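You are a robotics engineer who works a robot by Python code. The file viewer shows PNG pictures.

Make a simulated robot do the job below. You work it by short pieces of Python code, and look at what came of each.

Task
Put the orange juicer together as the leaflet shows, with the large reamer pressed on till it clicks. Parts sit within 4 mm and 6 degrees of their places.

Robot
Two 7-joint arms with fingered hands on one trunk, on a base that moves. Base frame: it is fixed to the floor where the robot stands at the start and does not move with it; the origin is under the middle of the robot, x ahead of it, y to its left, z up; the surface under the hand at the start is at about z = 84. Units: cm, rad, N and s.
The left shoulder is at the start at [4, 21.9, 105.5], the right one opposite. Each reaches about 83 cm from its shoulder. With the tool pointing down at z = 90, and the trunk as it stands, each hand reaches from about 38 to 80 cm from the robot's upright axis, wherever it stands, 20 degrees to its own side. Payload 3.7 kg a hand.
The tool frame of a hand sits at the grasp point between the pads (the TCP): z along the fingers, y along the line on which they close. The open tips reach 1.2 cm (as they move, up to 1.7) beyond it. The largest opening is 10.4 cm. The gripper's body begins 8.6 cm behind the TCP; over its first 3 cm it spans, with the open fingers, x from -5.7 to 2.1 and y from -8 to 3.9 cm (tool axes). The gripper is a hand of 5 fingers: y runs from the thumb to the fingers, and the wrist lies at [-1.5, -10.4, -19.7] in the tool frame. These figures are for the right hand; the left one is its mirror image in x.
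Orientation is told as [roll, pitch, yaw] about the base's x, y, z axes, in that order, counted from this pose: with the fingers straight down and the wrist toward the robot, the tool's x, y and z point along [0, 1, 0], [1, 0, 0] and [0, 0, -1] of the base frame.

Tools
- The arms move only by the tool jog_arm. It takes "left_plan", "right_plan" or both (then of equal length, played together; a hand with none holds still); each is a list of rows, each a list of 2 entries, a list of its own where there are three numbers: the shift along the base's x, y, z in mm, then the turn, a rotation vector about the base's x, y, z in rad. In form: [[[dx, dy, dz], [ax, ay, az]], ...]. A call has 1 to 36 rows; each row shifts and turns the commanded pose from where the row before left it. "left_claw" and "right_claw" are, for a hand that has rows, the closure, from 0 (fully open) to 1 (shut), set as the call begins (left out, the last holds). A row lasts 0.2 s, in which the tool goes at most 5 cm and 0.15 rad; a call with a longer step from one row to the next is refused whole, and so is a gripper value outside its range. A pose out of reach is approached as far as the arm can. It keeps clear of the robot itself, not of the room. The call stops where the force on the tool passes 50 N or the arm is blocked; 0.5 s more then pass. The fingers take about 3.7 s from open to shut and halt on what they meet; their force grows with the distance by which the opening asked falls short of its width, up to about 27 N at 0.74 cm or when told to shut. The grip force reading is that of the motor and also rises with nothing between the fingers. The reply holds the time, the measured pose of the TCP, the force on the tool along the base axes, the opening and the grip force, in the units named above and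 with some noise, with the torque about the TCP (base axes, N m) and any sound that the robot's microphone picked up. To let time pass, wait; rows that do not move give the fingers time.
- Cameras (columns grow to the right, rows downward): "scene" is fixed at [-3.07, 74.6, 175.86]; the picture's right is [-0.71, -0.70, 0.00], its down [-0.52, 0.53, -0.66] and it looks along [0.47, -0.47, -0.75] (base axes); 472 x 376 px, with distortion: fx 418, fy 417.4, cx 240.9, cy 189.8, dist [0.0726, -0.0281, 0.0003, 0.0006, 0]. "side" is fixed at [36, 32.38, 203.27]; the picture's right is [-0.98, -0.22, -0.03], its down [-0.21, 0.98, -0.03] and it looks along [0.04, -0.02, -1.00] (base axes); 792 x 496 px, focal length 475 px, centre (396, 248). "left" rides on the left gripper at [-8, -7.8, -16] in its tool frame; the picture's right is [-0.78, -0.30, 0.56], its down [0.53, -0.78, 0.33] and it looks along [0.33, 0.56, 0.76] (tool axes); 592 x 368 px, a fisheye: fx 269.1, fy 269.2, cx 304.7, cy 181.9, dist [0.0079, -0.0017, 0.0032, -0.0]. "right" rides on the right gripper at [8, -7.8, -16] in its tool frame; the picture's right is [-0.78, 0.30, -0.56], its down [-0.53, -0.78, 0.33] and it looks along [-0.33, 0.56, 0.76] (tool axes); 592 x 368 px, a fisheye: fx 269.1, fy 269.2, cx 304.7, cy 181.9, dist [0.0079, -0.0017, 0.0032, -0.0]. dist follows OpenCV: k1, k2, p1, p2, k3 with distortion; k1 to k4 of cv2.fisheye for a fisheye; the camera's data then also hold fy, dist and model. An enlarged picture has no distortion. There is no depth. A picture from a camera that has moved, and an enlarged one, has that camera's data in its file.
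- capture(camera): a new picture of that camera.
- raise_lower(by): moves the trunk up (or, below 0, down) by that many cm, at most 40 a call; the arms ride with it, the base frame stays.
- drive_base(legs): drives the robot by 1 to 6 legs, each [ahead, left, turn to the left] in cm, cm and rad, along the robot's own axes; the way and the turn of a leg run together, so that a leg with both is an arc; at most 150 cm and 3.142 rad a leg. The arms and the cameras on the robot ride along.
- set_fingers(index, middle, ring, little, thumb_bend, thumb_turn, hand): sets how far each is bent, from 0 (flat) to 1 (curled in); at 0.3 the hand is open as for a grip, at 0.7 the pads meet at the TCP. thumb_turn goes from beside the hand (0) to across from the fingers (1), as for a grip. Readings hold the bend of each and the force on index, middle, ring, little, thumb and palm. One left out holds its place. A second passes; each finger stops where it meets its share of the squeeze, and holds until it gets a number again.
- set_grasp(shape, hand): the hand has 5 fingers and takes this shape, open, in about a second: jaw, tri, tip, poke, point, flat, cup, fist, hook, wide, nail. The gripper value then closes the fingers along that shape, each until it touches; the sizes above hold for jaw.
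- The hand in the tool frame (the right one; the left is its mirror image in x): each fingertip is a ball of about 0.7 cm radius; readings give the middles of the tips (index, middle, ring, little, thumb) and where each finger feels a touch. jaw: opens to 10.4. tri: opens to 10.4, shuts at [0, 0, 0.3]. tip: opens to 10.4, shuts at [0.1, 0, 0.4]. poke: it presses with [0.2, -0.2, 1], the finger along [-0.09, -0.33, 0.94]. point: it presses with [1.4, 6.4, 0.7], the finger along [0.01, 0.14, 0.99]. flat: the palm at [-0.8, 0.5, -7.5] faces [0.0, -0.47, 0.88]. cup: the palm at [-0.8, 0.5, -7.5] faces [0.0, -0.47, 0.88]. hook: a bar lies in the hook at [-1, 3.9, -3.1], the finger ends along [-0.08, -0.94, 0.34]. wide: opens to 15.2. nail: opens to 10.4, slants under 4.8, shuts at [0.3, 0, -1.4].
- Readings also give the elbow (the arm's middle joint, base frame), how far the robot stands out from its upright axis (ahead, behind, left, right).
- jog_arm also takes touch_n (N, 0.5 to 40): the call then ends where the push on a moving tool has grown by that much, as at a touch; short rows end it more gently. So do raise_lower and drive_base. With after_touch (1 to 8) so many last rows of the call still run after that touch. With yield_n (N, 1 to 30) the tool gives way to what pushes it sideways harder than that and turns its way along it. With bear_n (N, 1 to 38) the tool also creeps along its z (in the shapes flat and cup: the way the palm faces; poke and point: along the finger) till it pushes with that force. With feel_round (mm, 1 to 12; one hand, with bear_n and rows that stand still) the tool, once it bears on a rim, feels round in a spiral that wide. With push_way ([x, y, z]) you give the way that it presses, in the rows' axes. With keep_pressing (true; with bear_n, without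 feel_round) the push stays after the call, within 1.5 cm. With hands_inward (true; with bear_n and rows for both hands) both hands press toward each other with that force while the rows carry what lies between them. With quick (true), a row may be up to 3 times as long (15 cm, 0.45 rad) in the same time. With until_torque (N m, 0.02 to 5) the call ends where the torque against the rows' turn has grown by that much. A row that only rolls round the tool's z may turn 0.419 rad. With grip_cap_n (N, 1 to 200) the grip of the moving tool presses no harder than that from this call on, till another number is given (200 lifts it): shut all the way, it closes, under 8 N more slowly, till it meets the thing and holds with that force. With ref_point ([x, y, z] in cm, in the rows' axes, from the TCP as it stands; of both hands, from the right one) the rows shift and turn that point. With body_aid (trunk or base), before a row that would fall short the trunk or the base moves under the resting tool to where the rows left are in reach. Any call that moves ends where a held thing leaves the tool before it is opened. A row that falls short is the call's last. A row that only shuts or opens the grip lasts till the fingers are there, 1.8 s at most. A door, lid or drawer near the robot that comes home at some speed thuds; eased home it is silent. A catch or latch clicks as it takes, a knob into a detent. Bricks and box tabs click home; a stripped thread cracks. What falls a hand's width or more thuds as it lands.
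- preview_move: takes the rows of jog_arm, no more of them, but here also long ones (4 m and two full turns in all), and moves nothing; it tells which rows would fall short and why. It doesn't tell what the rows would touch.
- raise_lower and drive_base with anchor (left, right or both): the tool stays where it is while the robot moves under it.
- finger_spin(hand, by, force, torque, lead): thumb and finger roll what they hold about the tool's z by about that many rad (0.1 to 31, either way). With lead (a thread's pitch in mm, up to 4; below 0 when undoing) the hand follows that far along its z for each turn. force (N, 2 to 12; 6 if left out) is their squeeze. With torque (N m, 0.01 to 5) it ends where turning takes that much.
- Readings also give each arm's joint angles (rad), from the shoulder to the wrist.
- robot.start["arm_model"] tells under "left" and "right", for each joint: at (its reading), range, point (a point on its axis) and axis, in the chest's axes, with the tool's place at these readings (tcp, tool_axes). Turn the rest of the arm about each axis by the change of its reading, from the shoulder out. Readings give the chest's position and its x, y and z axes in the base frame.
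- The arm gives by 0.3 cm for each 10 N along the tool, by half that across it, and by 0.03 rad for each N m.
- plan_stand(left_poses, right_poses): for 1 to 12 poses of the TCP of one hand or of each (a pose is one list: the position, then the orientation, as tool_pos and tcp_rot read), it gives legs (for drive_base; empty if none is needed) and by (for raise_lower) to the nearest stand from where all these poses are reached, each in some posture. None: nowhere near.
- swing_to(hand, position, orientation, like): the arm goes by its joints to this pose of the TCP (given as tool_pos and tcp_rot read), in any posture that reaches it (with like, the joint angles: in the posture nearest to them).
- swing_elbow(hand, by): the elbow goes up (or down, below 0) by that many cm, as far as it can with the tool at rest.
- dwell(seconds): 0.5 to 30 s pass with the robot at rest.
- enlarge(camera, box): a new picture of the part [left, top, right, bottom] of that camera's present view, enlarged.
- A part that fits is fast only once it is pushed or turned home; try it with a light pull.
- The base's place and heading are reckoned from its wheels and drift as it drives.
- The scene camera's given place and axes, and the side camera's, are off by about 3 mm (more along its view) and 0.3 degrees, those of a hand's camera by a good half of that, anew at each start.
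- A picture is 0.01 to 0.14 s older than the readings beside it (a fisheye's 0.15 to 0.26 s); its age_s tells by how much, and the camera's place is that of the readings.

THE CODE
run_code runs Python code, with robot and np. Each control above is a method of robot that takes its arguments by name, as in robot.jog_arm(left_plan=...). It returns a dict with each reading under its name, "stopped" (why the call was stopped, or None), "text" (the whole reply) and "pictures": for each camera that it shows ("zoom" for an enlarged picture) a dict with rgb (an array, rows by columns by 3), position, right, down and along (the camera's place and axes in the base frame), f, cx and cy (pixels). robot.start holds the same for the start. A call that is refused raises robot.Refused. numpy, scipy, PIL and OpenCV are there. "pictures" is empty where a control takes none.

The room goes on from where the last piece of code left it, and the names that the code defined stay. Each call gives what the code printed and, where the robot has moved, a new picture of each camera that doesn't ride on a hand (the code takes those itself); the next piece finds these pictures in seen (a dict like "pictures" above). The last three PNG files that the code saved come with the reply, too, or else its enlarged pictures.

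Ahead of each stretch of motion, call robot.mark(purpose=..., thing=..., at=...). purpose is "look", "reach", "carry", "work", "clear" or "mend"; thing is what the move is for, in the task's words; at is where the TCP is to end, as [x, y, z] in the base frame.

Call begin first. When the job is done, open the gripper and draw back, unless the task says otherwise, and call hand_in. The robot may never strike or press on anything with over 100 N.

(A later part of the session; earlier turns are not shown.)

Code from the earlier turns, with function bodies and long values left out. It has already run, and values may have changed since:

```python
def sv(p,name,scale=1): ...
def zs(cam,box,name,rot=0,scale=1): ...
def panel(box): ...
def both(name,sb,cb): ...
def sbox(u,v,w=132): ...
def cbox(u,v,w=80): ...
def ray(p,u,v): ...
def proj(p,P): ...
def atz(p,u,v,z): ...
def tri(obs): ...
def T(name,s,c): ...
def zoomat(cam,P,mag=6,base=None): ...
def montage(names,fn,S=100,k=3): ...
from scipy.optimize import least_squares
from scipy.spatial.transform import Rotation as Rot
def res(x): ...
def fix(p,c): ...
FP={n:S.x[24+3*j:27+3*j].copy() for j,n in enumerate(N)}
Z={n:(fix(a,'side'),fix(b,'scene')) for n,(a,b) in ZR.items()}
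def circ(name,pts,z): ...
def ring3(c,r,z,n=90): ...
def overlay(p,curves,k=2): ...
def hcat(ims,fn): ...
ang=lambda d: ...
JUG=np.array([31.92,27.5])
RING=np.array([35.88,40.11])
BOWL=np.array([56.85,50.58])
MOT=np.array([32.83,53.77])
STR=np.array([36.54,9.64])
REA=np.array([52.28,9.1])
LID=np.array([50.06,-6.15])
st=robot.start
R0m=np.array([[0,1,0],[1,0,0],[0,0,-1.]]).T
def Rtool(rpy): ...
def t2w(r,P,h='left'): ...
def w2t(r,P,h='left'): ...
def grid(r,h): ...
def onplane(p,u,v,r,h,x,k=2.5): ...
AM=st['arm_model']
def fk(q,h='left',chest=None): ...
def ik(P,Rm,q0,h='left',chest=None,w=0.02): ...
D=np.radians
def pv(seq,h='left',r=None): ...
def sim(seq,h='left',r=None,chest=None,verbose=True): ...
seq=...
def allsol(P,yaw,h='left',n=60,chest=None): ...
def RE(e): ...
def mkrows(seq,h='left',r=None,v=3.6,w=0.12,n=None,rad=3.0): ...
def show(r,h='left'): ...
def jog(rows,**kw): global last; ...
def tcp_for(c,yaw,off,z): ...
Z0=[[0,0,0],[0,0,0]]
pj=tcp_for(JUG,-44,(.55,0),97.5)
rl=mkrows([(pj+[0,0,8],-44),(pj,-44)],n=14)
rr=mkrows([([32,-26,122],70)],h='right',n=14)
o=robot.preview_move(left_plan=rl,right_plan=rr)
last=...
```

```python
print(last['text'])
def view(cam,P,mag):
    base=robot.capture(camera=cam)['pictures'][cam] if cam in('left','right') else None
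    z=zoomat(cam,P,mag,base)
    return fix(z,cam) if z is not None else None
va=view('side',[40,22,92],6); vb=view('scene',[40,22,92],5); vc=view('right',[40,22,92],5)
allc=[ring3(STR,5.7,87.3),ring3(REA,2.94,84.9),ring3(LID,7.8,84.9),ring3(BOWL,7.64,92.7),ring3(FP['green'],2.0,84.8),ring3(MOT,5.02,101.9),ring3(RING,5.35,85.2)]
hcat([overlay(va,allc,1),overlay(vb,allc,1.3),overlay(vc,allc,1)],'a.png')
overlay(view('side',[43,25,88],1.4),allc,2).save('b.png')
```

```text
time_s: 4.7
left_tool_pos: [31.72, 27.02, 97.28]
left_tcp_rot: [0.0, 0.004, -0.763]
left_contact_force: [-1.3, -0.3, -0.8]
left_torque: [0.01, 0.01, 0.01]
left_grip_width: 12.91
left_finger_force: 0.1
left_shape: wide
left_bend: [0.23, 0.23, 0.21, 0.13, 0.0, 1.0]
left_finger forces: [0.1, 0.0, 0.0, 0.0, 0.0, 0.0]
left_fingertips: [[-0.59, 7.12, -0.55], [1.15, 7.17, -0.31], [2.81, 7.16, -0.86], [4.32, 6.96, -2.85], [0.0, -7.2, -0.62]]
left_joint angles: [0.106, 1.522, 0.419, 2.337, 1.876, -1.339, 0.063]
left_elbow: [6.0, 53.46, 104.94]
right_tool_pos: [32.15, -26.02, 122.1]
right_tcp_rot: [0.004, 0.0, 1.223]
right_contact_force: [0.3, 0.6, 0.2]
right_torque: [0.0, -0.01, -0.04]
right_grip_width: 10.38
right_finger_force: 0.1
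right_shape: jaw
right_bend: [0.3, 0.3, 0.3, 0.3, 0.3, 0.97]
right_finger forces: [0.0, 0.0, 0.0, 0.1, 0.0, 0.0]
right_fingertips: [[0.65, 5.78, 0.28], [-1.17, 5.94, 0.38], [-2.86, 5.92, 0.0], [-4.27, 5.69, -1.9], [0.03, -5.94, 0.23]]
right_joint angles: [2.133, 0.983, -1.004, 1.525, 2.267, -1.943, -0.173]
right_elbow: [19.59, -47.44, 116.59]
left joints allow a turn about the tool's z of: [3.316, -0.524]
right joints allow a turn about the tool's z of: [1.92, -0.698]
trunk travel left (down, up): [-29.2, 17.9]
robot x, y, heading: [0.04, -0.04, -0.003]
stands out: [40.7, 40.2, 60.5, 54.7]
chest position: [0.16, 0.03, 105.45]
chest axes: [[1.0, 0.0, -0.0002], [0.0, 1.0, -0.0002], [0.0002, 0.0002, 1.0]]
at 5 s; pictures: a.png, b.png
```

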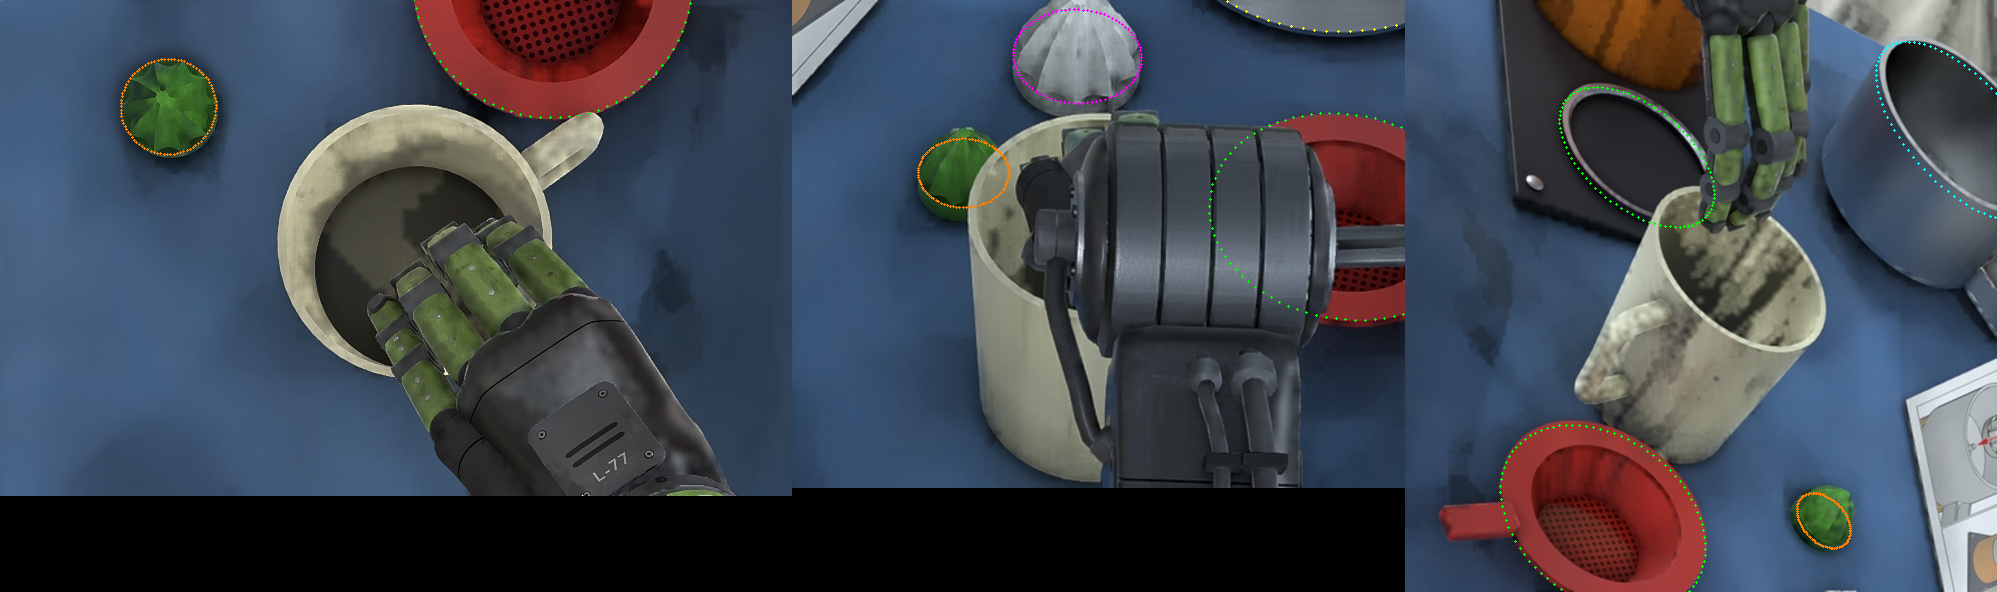

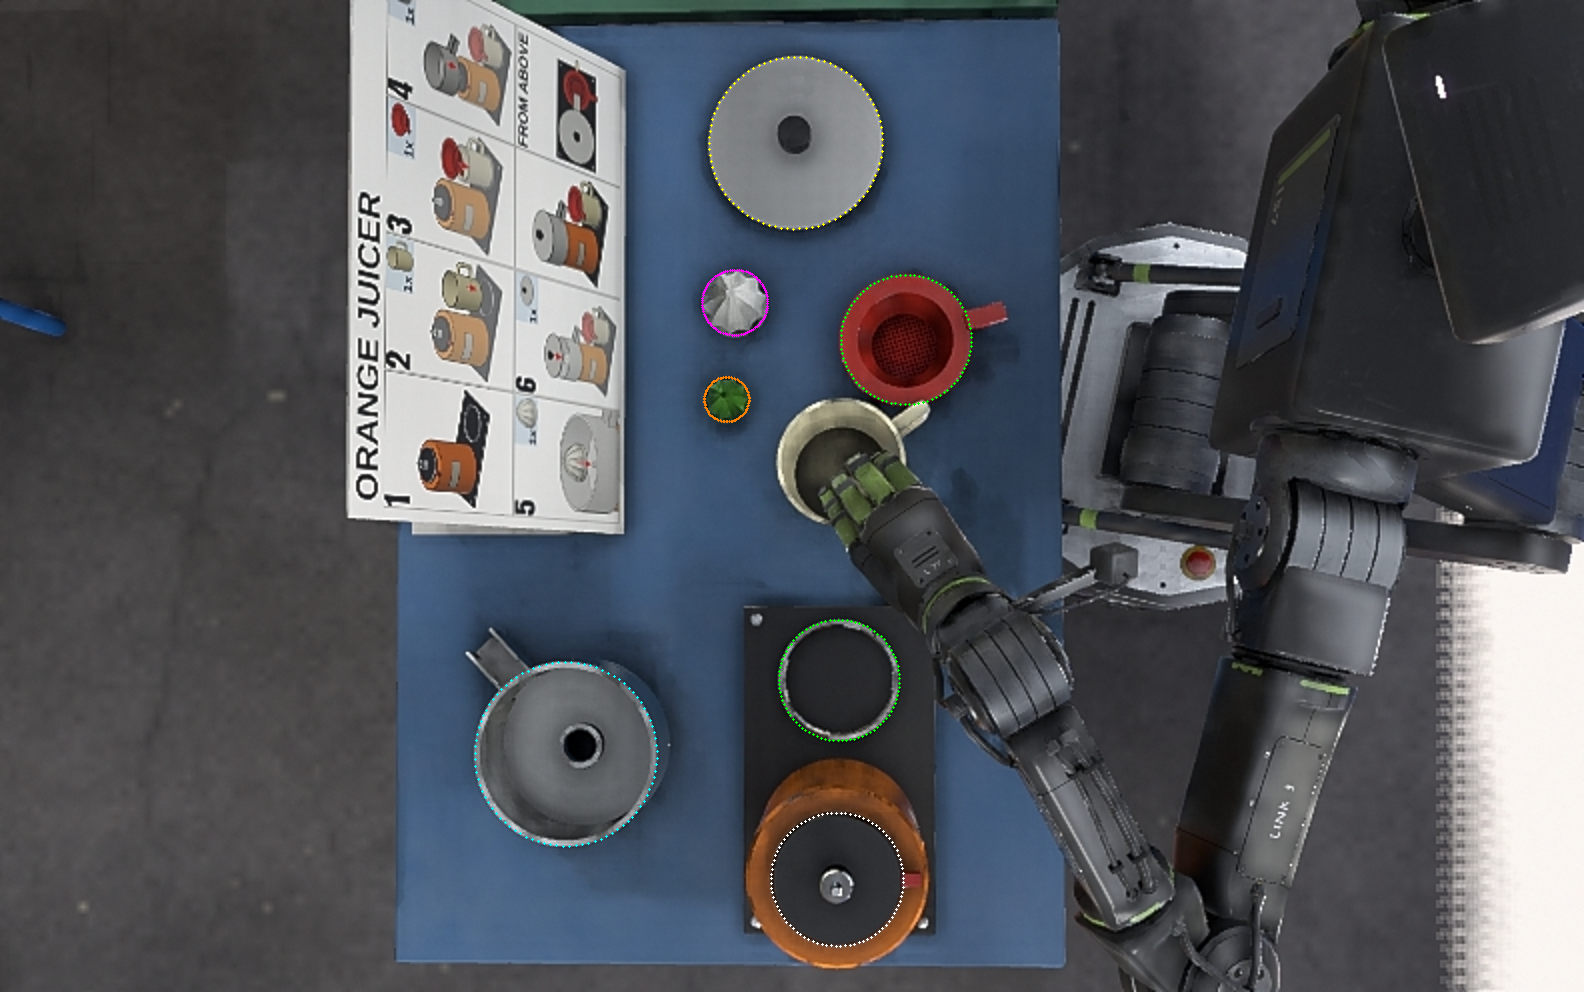

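```python
def circp(p,pts,z):
    P=np.array([atz(p,u,v,z) for u,v in pts])[:,:2]
    s=np.linalg.lstsq(np.c_[2*P,np.ones(len(P))],(P**2).sum(1),rcond=None)[0]
    return s[:2],round(float(np.sqrt(s[2]+s[0]**2+s[1]**2)),2)
from scipy.ndimage import map_coordinates,gaussian_filter
def edges(p,pts3,c3,win=8):
    uv=proj(p,pts3); c=proj(p,c3)[0]; im=gaussian_filter(p['rgb'].astype(float),(.8,.8,0)); out=[]
    tg=np.roll(uv,-1,0)-np.roll(uv,1,0)
    for a,t in zip(uv,tg):
        n=np.array([t[1],-t[0]]); n/=np.linalg.norm(n)+1e-9; s=np.arange(-win,win+.1,.25); q=a+s[:,None]*n
        if q.min()<1 or q[:,0].max()>im.shape[1]-2 or q[:,1].max()>im.shape[0]-2: continue
        v=np.stack([map_coordinates(im[...,k],[q[:,1],q[:,0]],order=1) for k in range(3)],1)
        g=np.linalg.norm(v[6:]-v[:-6],axis=1); i=g.argmax()
        if g[i]>8: out.append(q[i+3])
    return np.array(out)
def fitc(p,c,r,z,wins=(8,4)):
    c=np.array(c[:2],float)
    for w in wins:
        E=edges(p,ring3(c,r,z,121)[:-1],[*c,z],w); P=np.array([atz(p,u,v,z)[:2] for u,v in E])
        s=least_squares(lambda x:np.linalg.norm(P-x[:2],axis=1)-x[2],[*c,r],loss='cauchy',f_scale=.03); c=s.x[:2]; r=s.x[2]
    return c,round(float(r),2),int((abs(s.fun)<.05).sum())
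c,r_=circp(va,[(277,240),(414,104),(552,230),(370,372)],95.35); print(c,r_)
c,r_,n=fitc(va,c,5.22,95.35,(4,3)); print(c,r_,n); JUG=c
h=atz(va,590,127,94); JA=ang(h[:2]-JUG); print(JA,np.linalg.norm(h[:2]-JUG))
yj=12.5-(-77.5-JA); pj=tcp_for(JUG,yj,(.55,0),94.6); print(yj,pj)
rows=mkrows([(pj+[-1,1,3.6],yj),(pj+[0,0,2.6],yj),(pj,yj)],v=1.8,rad=1.0)
robot.mark(purpose='reach',thing='jug',at=[float(a) for a in pj])
jog(rows)
cv=[ring3(JUG,5.22,95.35),ring3(JUG,4.6,84),t2w(last,last['left_fingertips'])]
hcat([overlay(view('left',[*JUG,93],2.2),cv,1.5),overlay(view('right',[*JUG,94],6),cv,1.5)],'a.png')
```

```text
[39.52 22.12] 5.24
[39.54 22.1 ] 5.22 96
-133.9 8.11512338245211
-43.900000000000006 [39.15 21.7  94.6 ]
stopped: None t 6.8
  tool_pos [39.07, 21.66, 94.8]
  tcp_rot [ -0.1   0.  -44.1]
  contact_force [-0.9, 0.3, 0.7]
  torque [0.02, -0.02, -0.04]
  grip_width 12.91
  finger_force 0.1
  finger forces [0.0, 0.0, 0.0, 0.1, 0.1, 0.0]
  fingertips [[-0.59, 7.12, -0.55], [1.15, 7.17, -0.31], [2.81, 7.16, -0.86], [4.32, 6.96, -2.85], [0.0, -7.2, -0.62]]
  joint angles [-0.346, 2.075, 0.461, 2.206, 1.979, -0.703, 0.031]
  elbow [11.4, 49.3, 120.36]
  left joints allow a turn about the tool's z of [2.793, -2.443]
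at 7 s; pictures: scene, side, a.png
```

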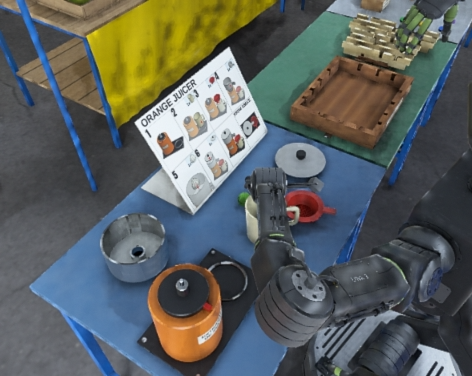

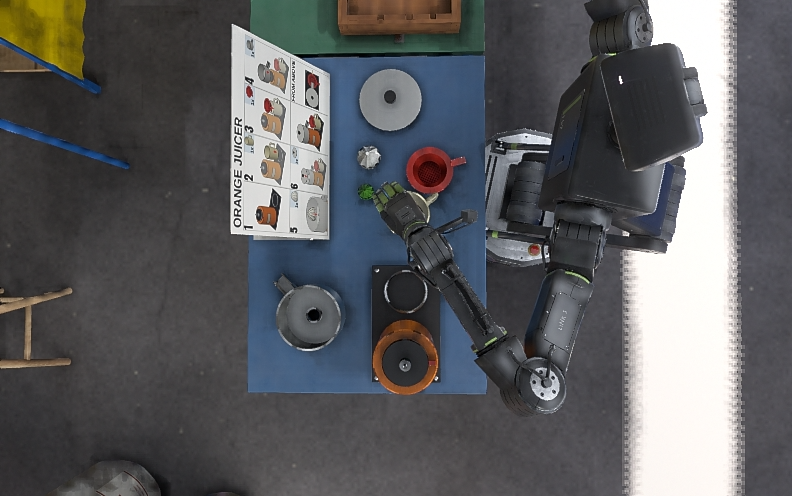

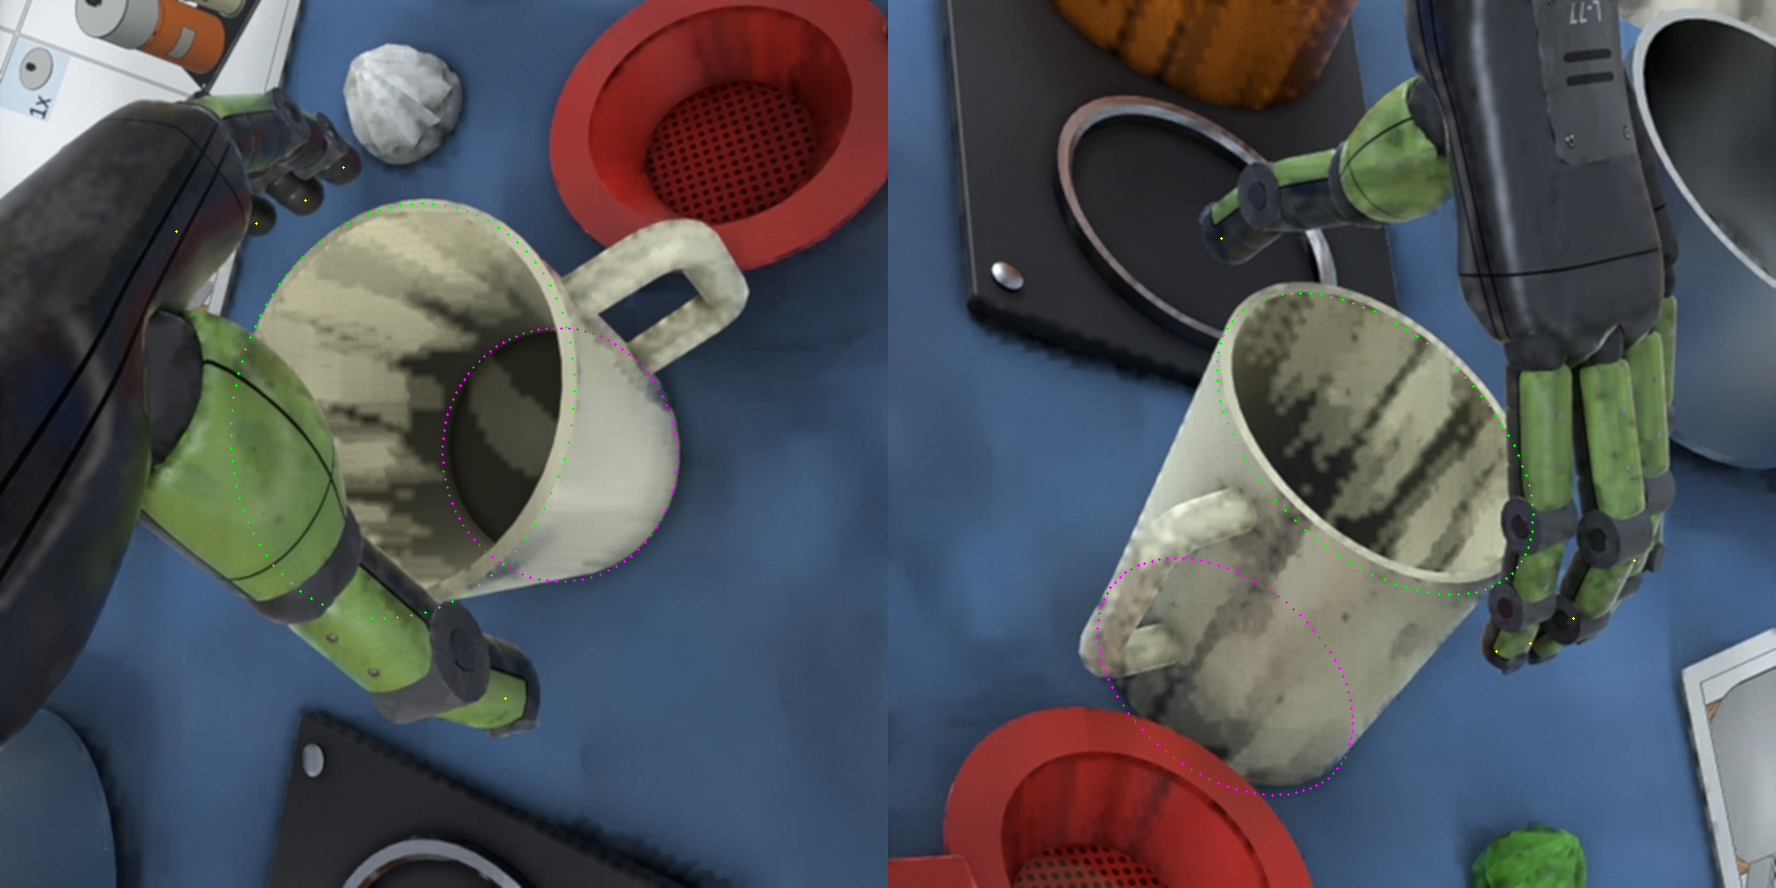

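```python
jog([[[.6,.3,-3],[0,0,0]],Z0,Z0,Z0,Z0],left_claw=1.0,grip_cap_n=14)
cv=[ring3(JUG,5.22,95.35),ring3(JUG,4.6,84),t2w(last,last['left_fingertips'])]
hcat([overlay(view('left',[*JUG,93],2.2),cv,1.5),overlay(view('right',[*JUG,94],6),cv,1.5)],'a.png')
```

```text
stopped: None t 8.3
  tool_pos [39.27, 21.81, 94.5]
  tcp_rot [  0.    0.  -44.1]
  contact_force [0.0, -0.5, 0.6]
  torque [0.0, 0.02, 0.0]
  grip_width 10.18
  finger_force 5.2
  finger forces [2.3, 0.9, 0.1, 0.1, 2.5, 0.1]
  fingertips [[-0.69, 6.0, 0.2], [1.1, 5.44, 0.36], [2.65, 5.21, -0.04], [4.36, 5.13, -1.6], [0.07, -6.41, 0.01]]
  joint angles [-0.349, 2.073, 0.457, 2.208, 1.972, -0.698, 0.031]
  elbow [11.14, 49.4, 120.3]
  left_mean force [0.15, -0.08, 0.69]
  left_touch [[-0.62, 4.77, -1.0], [1.05, 4.77, 0.42], None, None, [0.02, -5.43, -0.93]]
  right_mean force [0.22, 0.21, -0.23]
  left joints allow a turn about the tool's z of [2.793, -2.443]
at 8 s; pictures: scene, side, a.png
```

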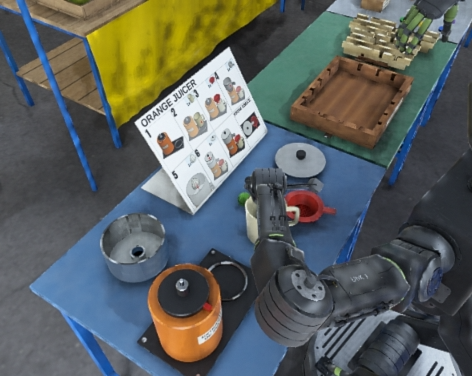

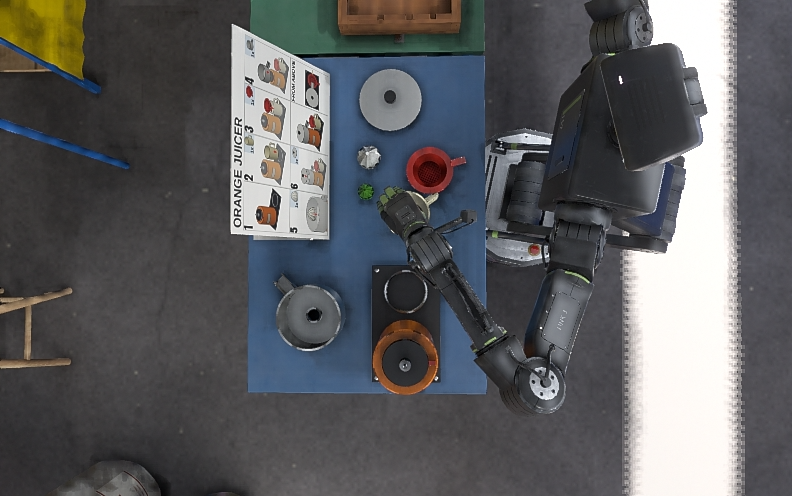

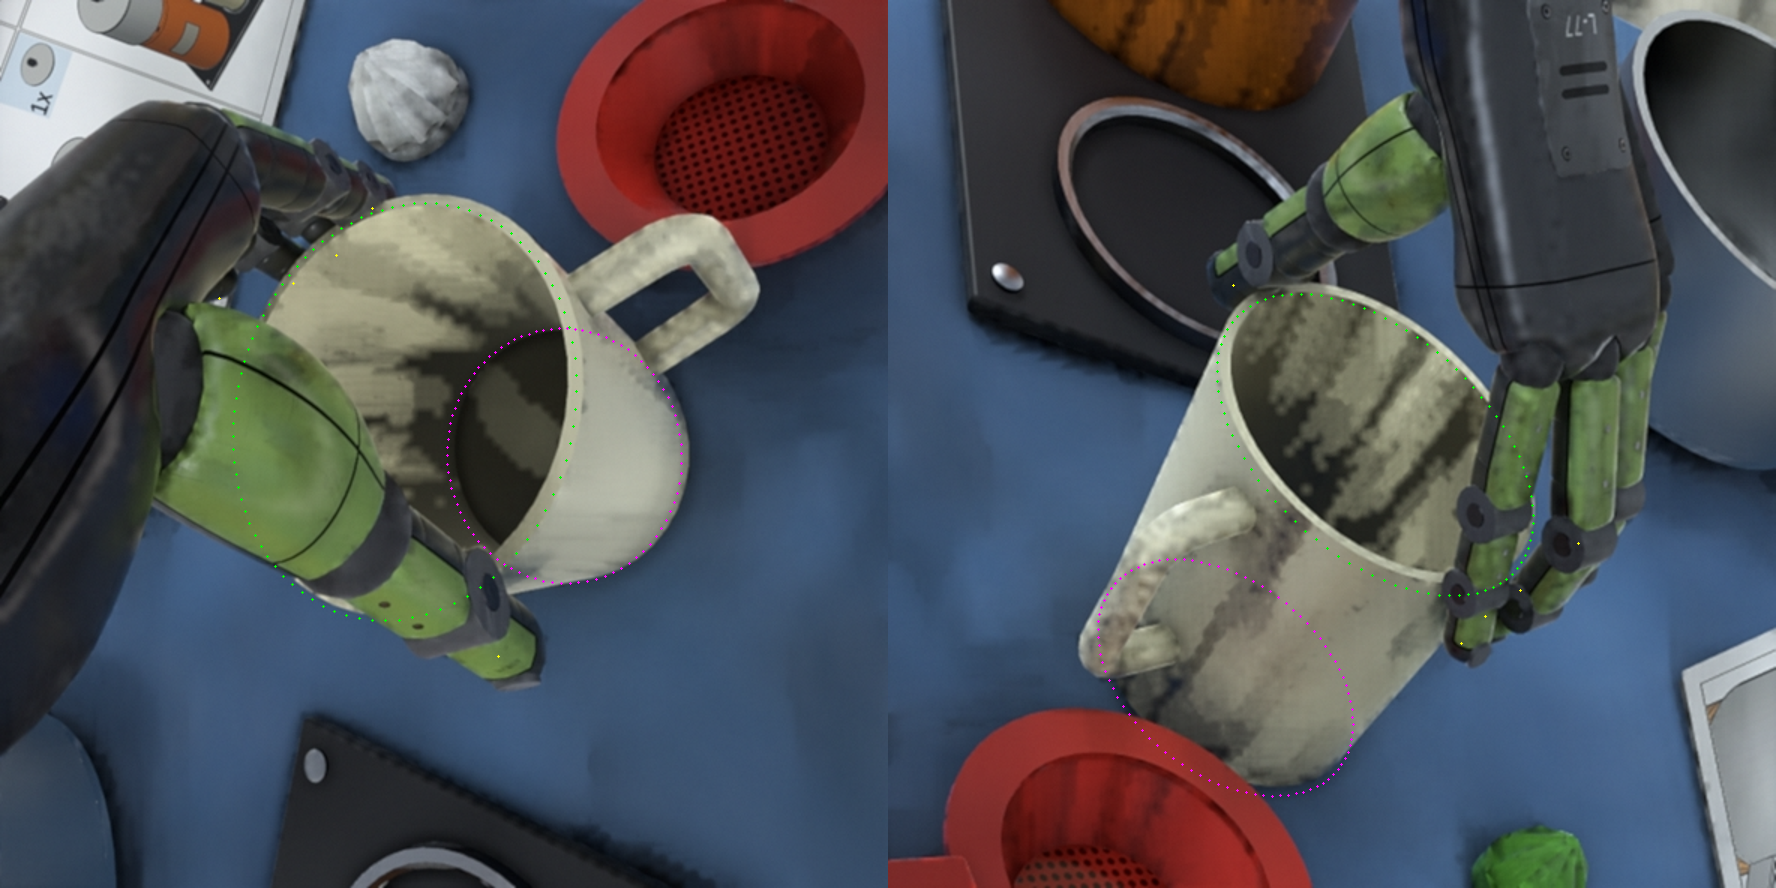

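```python
jog([Z0,Z0])
if last['left_finger forces'][4]>4:
    robot.mark(purpose='carry',thing='jug',at=[36.3,39.6,95.1])
    p=np.array(last['left_tool_pos'])
    jog(mkrows([(p+[0,0.3,3],-44)],v=1.0))
cv=[ring3(JUG+[0,.3],5.22,98.35),ring3(JUG+[0,.3],4.6,87),t2w(last,last['left_fingertips'])]
vl=view('left',[*JUG,96],2.2); vr=view('right',[*JUG,95],6)
hcat([overlay(vl,cv,1.5),overlay(vr,cv,1.5)],'a.png')
```

```text
stopped: None t 9.0
  tool_pos [39.25, 21.78, 94.55]
  tcp_rot [  0.    0.  -44.1]
  contact_force [-1.2, 0.7, 3.0]
  torque [-0.03, 0.01, -0.04]
  grip_width 9.72
  finger_force 14.1
  finger forces [7.6, 4.9, 1.9, 0.0, 15.3, 0.1]
  fingertips [[-0.67, 5.79, 0.28], [1.03, 5.52, 0.3], [2.75, 5.2, -0.02], [4.15, 4.98, -1.53], [0.01, -5.92, 0.22]]
  joint angles [-0.349, 2.073, 0.459, 2.208, 1.974, -0.7, 0.03]
  elbow [11.14, 49.4, 120.3]
  left_mean force [-0.15, 0.54, 3.08]
  left_touch [[-0.68, 5.06, -0.96], [1.04, 5.0, 0.36], [2.5, 4.74, 0.02], None, [0.04, -5.14, -0.89]]
  right_mean force [-0.05, 0.21, 0.21]
  left joints allow a turn about the tool's z of [2.793, -2.443]
stopped: None t 10.7
  tool_pos [39.25, 21.97, 97.49]
  tcp_rot [ -0.1   0.  -44.1]
  contact_force [-0.6, -0.2, -0.6]
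  torque [0.02, -0.03, 0.01]
  grip_width 10.17
  finger_force 13.6
  finger forces [8.4, 4.9, 1.6, 0.0, 14.1, 0.0]
  fingertips [[-0.67, 5.79, 0.28], [1.12, 5.46, 0.4], [2.76, 5.07, 0.02], [4.15, 4.98, -1.53], [0.0, -5.99, 0.12]]
  joint angles [-0.302, 2.07, 0.506, 2.168, 2.059, -0.789, -0.007]
  elbow [10.18, 49.44, 120.12]
  left_touch [[-0.62, 4.8, -0.71], [1.04, 4.94, 0.35], [2.52, 4.61, -0.04], None, [0.14, -5.22, -0.86]]
  left joints allow a turn about the tool's z of [2.618, -2.443]
at 11 s; pictures: scene, side, a.png
```

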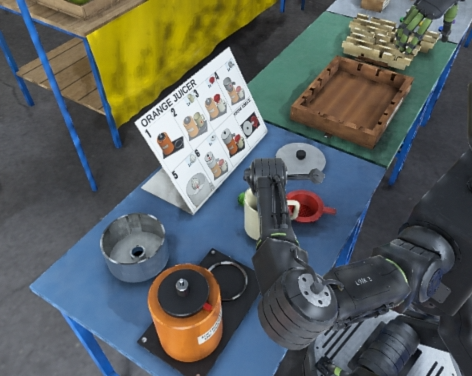

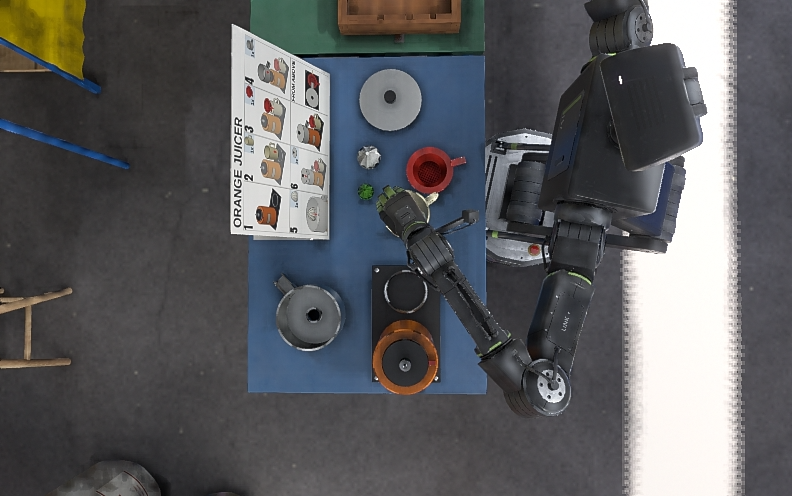

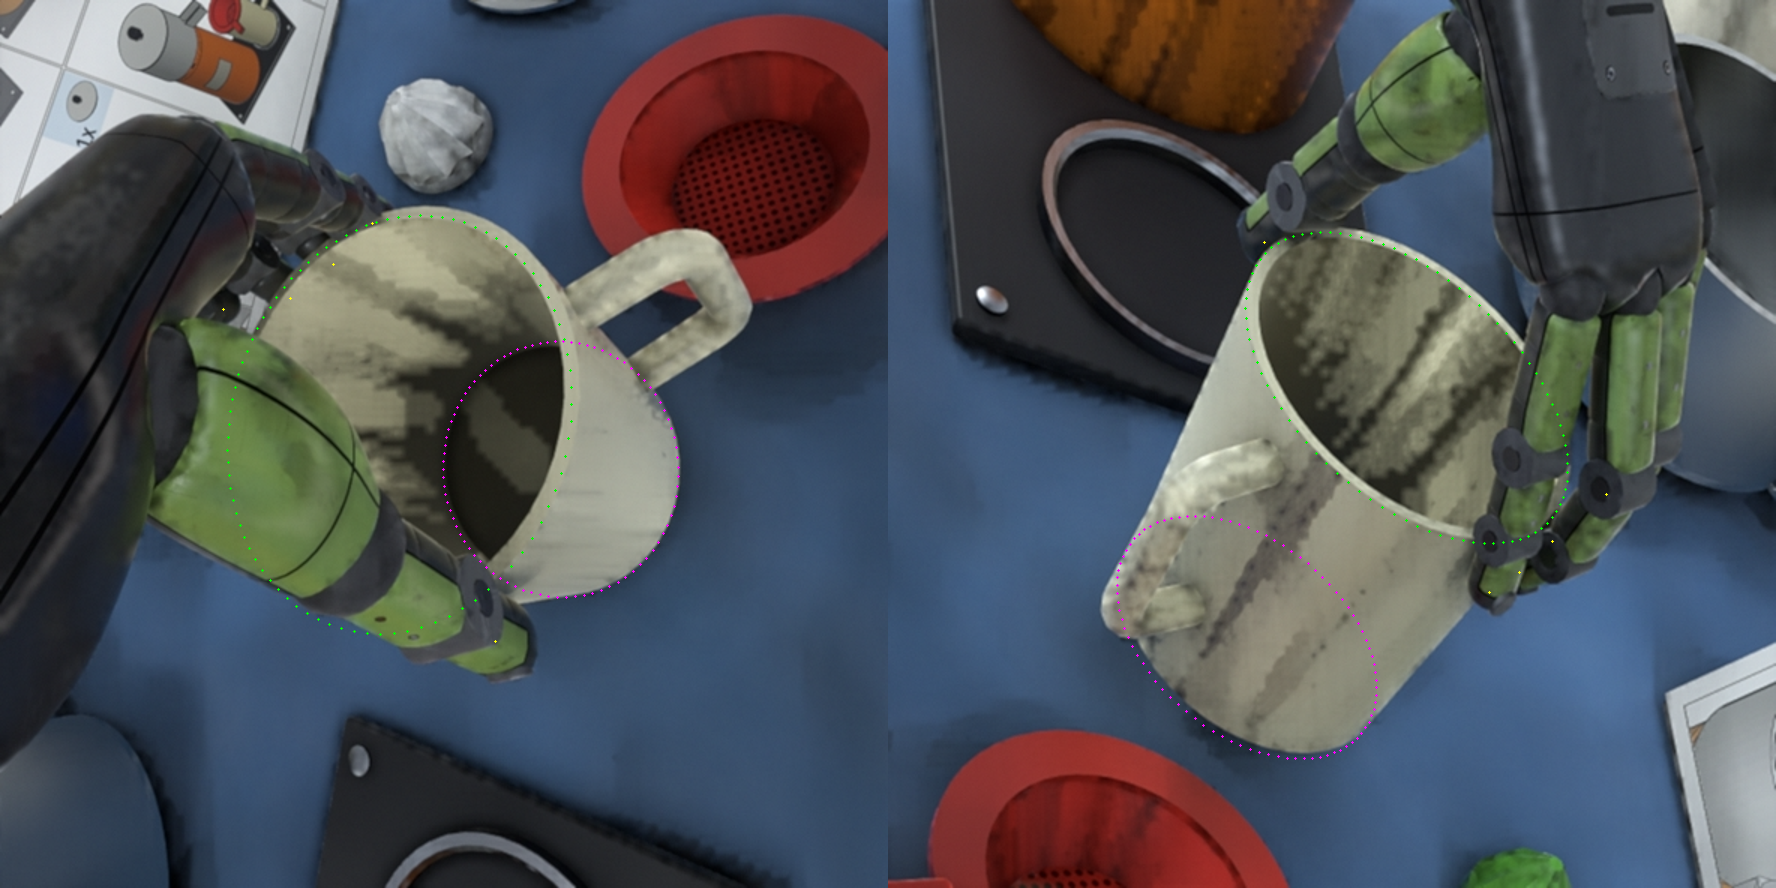

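```python
pt=tcp_for(RING,12.4,(.5,-.08),96.6)
jog(mkrows([(pt+[0.3,-2,1.0],7),(pt,12.4)],v=2.4,w=.11,rad=1.5))
cv=[ring3(RING,5.22,97.45),ring3(RING,4.6,86.1),ring3(RING,5.35,85.2),ring3(RING,4.87,85.2),np.array([[*(RING+s*np.array([np.cos(D(-77.5)),np.sin(D(-77.5))])),96.1] for s in np.arange(5,9,.2)])]
vl=view('left',[*RING,92],2.4); vr=view('right',[*RING,91],6); vs=view('scene',[*RING,90],5); vd=view('side',[*RING,95],6)
hcat([overlay(vl,cv,1.5),overlay(vr,cv,1.5)],'a.png');hcat([overlay(vs,cv,2),overlay(vd,cv,1.3)],'b.png'); print(pt)
```

```text
stopped: None t 13.5
  tool_pos [35.95, 39.67, 96.58]
  tcp_rot [-0.1 -0.1 12.4]
  contact_force [0.5, 0.0, -0.7]
  torque [0.02, 0.02, -0.01]
  grip_width 10.09
  finger_force 13.9
  finger forces [9.4, 4.7, 1.7, 0.1, 14.5, 0.0]
  fingertips [[-0.59, 5.71, 0.31], [1.12, 5.46, 0.4], [2.8, 5.11, 0.05], [4.15, 4.98, -1.53], [0.09, -6.13, 0.2]]
  joint angles [0.6, 1.983, -0.389, 2.272, 1.518, -1.068, 0.843]
  elbow [-1.32, 51.13, 116.39]
  left_touch [[-0.54, 4.88, -0.7], [1.04, 4.92, 0.38], [2.45, 4.6, 0.0], None, [0.17, -5.27, -1.02]]
  left joints allow a turn about the tool's z of [2.094, -2.443]
[36.07 39.64 96.6 ]
at 13 s; pictures: scene, side, a.png, b.png
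```

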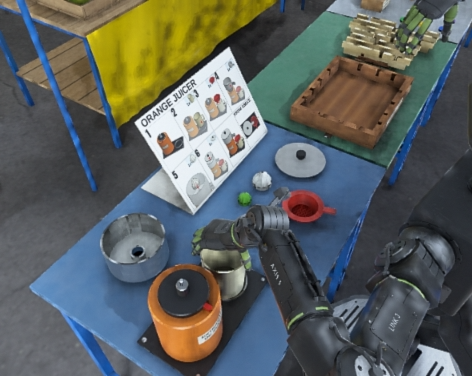

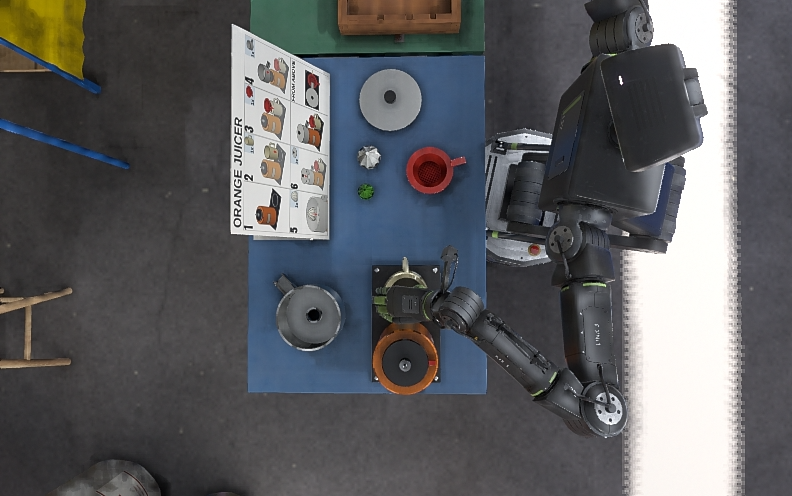

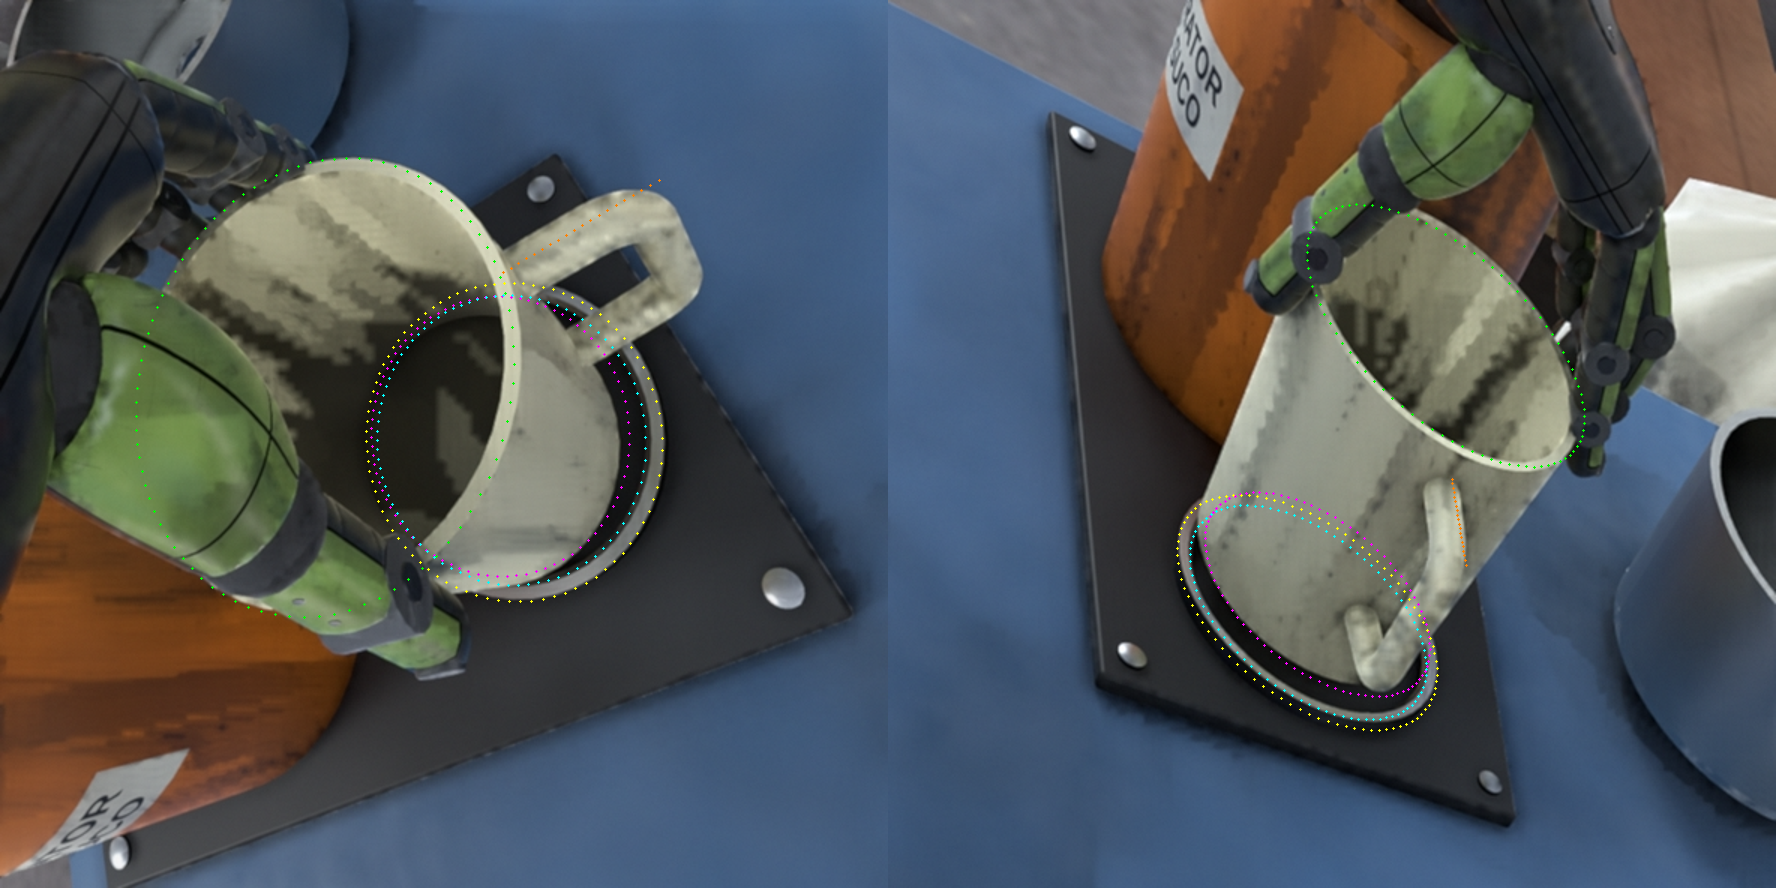

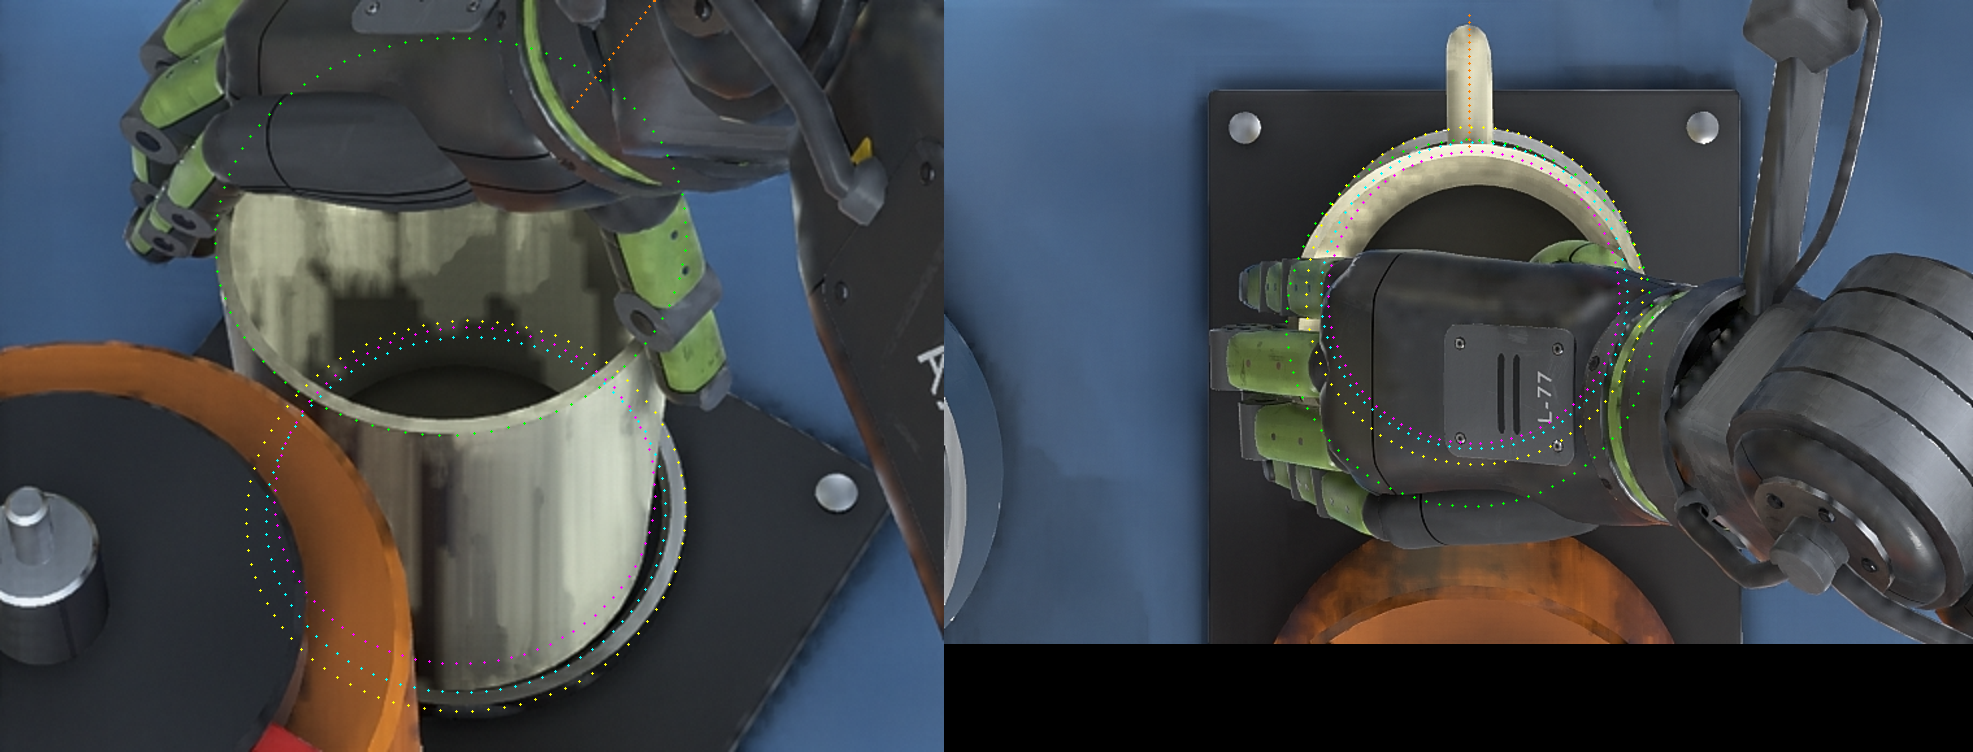

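```python
def fit3(obs,c0,r,zfix=None):
    def f(x):
        z=x[2] if zfix is None else zfix
        return np.r_[[np.linalg.norm(atz(p,u,v,z)[:2]-x[:2])-r for p,u,v in obs],1e-3*(x[2]-c0[2])]
    s=least_squares(f,c0); return s.x,s.fun[:-1]
o=[(vl,u/1.5,v/1.5) for u,v in[(618,450),(606,515),(565,565),(611,405)]]+[(vs,u/2,v/2) for u,v in[(450,690),(520,680),(590,640),(630,585)]]
print(fit3(o,[*RING,86],4.6),fit3(o,[*RING,86],4.6,86.1),RING)
print(fit3([(vd,(u-944)/1.3,v/1.3) for u,v in[(1480,184),(1400,212),(1560,209),(1368,247)]],[*RING,86.5],4.25,86.5))
print(fit3([(Z['jug'][0],u,v) for u,v in[(408,99),(311,196),(505,196),(408,292)]],[31.9,27.5,84.4],4.25,84.4))
print(fitc(vs,RING,5.22,97.45),fitc(vl,RING,5.22,97.45))
```

```text
(array([35.6 , 40.61, 85.83]), array([-0.01,  0.04,  0.02, -0.01, -0.01,  0.01,  0.  , -0.05])) (array([35.49, 40.61, 86.  ]), array([ 0.03,  0.04, -0.03,  0.06,  0.06,  0.05,  0.  , -0.09])) [35.88 40.11]
(array([35.47, 40.7 , 86.5 ]), array([ 0., -0., -0.,  0.]))
(array([31.95, 27.53, 84.4 ]), array([0.02, 0.03, 0.03, 0.02]))
(array([35.94, 40.04]), 5.28, 54) (array([35.91, 40.02]), 5.25, 48)
at 13 s; pictures: none, as the robot has not moved
```

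```python
jog([[[0,0,-1.5],[-.024,-.0165,0]]]*2+[[[0,0,-2.5],[0,0,0]]]*6,touch_n=3)
cv=[ring3(RING,5.22,95.95),ring3(RING,4.6,84.6),ring3(RING,5.35,85.2),ring3(RING,4.87,85.2),np.array([[*(RING+s*np.array([np.cos(D(-77.5)),np.sin(D(-77.5))])),94.6] for s in np.arange(5,9,.2)])]
def four(P,cv,ml=2.4):
    global vl,vr,vs,vd
    vl=view('left',P,ml); vr=view('right',P,6); vs=view('scene',P,5); vd=view('side',P,5)
    hcat([overlay(v,cv,1.5) for v in(vl,vr) if v is not None],'a.png');hcat([overlay(vs,cv,2),overlay(vd,cv,1.3)],'b.png')
four([*RING,91],cv)
```

```text
stopped: stopped in row 6 (left hand): the force on the tool changed by as much as was asked; the commanded pose now lies on the row's line, as far along as the tool got t 15.1
  tool_pos [36.05, 39.76, 95.92]
  tcp_rot [-2.9 -1.2 12.4]
  contact_force [-0.1, 0.1, 0.4]
  torque [0.03, -0.01, 0.0]
  grip_width 9.8
  finger_force 13.9
  finger forces [6.3, 5.3, 2.2, 0.0, 13.0, 0.0]
  fingertips [[-0.59, 5.71, 0.31], [1.15, 5.46, 0.32], [2.81, 5.17, 0.03], [4.15, 4.98, -1.53], [0.02, -6.13, 0.1]]
  joint angles [0.665, 1.998, -0.497, 2.281, 1.515, -0.984, 0.843]
  elbow [-2.51, 51.19, 116.16]
  left_touch [[-0.64, 5.04, -0.78], [0.98, 5.0, 0.45], [2.41, 4.68, 0.04], None, [-0.05, -5.14, -0.79]]
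  left joints allow a turn about the tool's z of [2.269, -2.618]
  stopped in row 6 (left hand) the force on the tool changed by as much as was asked; the commanded pose now lies on the row's line, as far along as the tool got
at 15 s; pictures: scene, side, a.png, b.png
```

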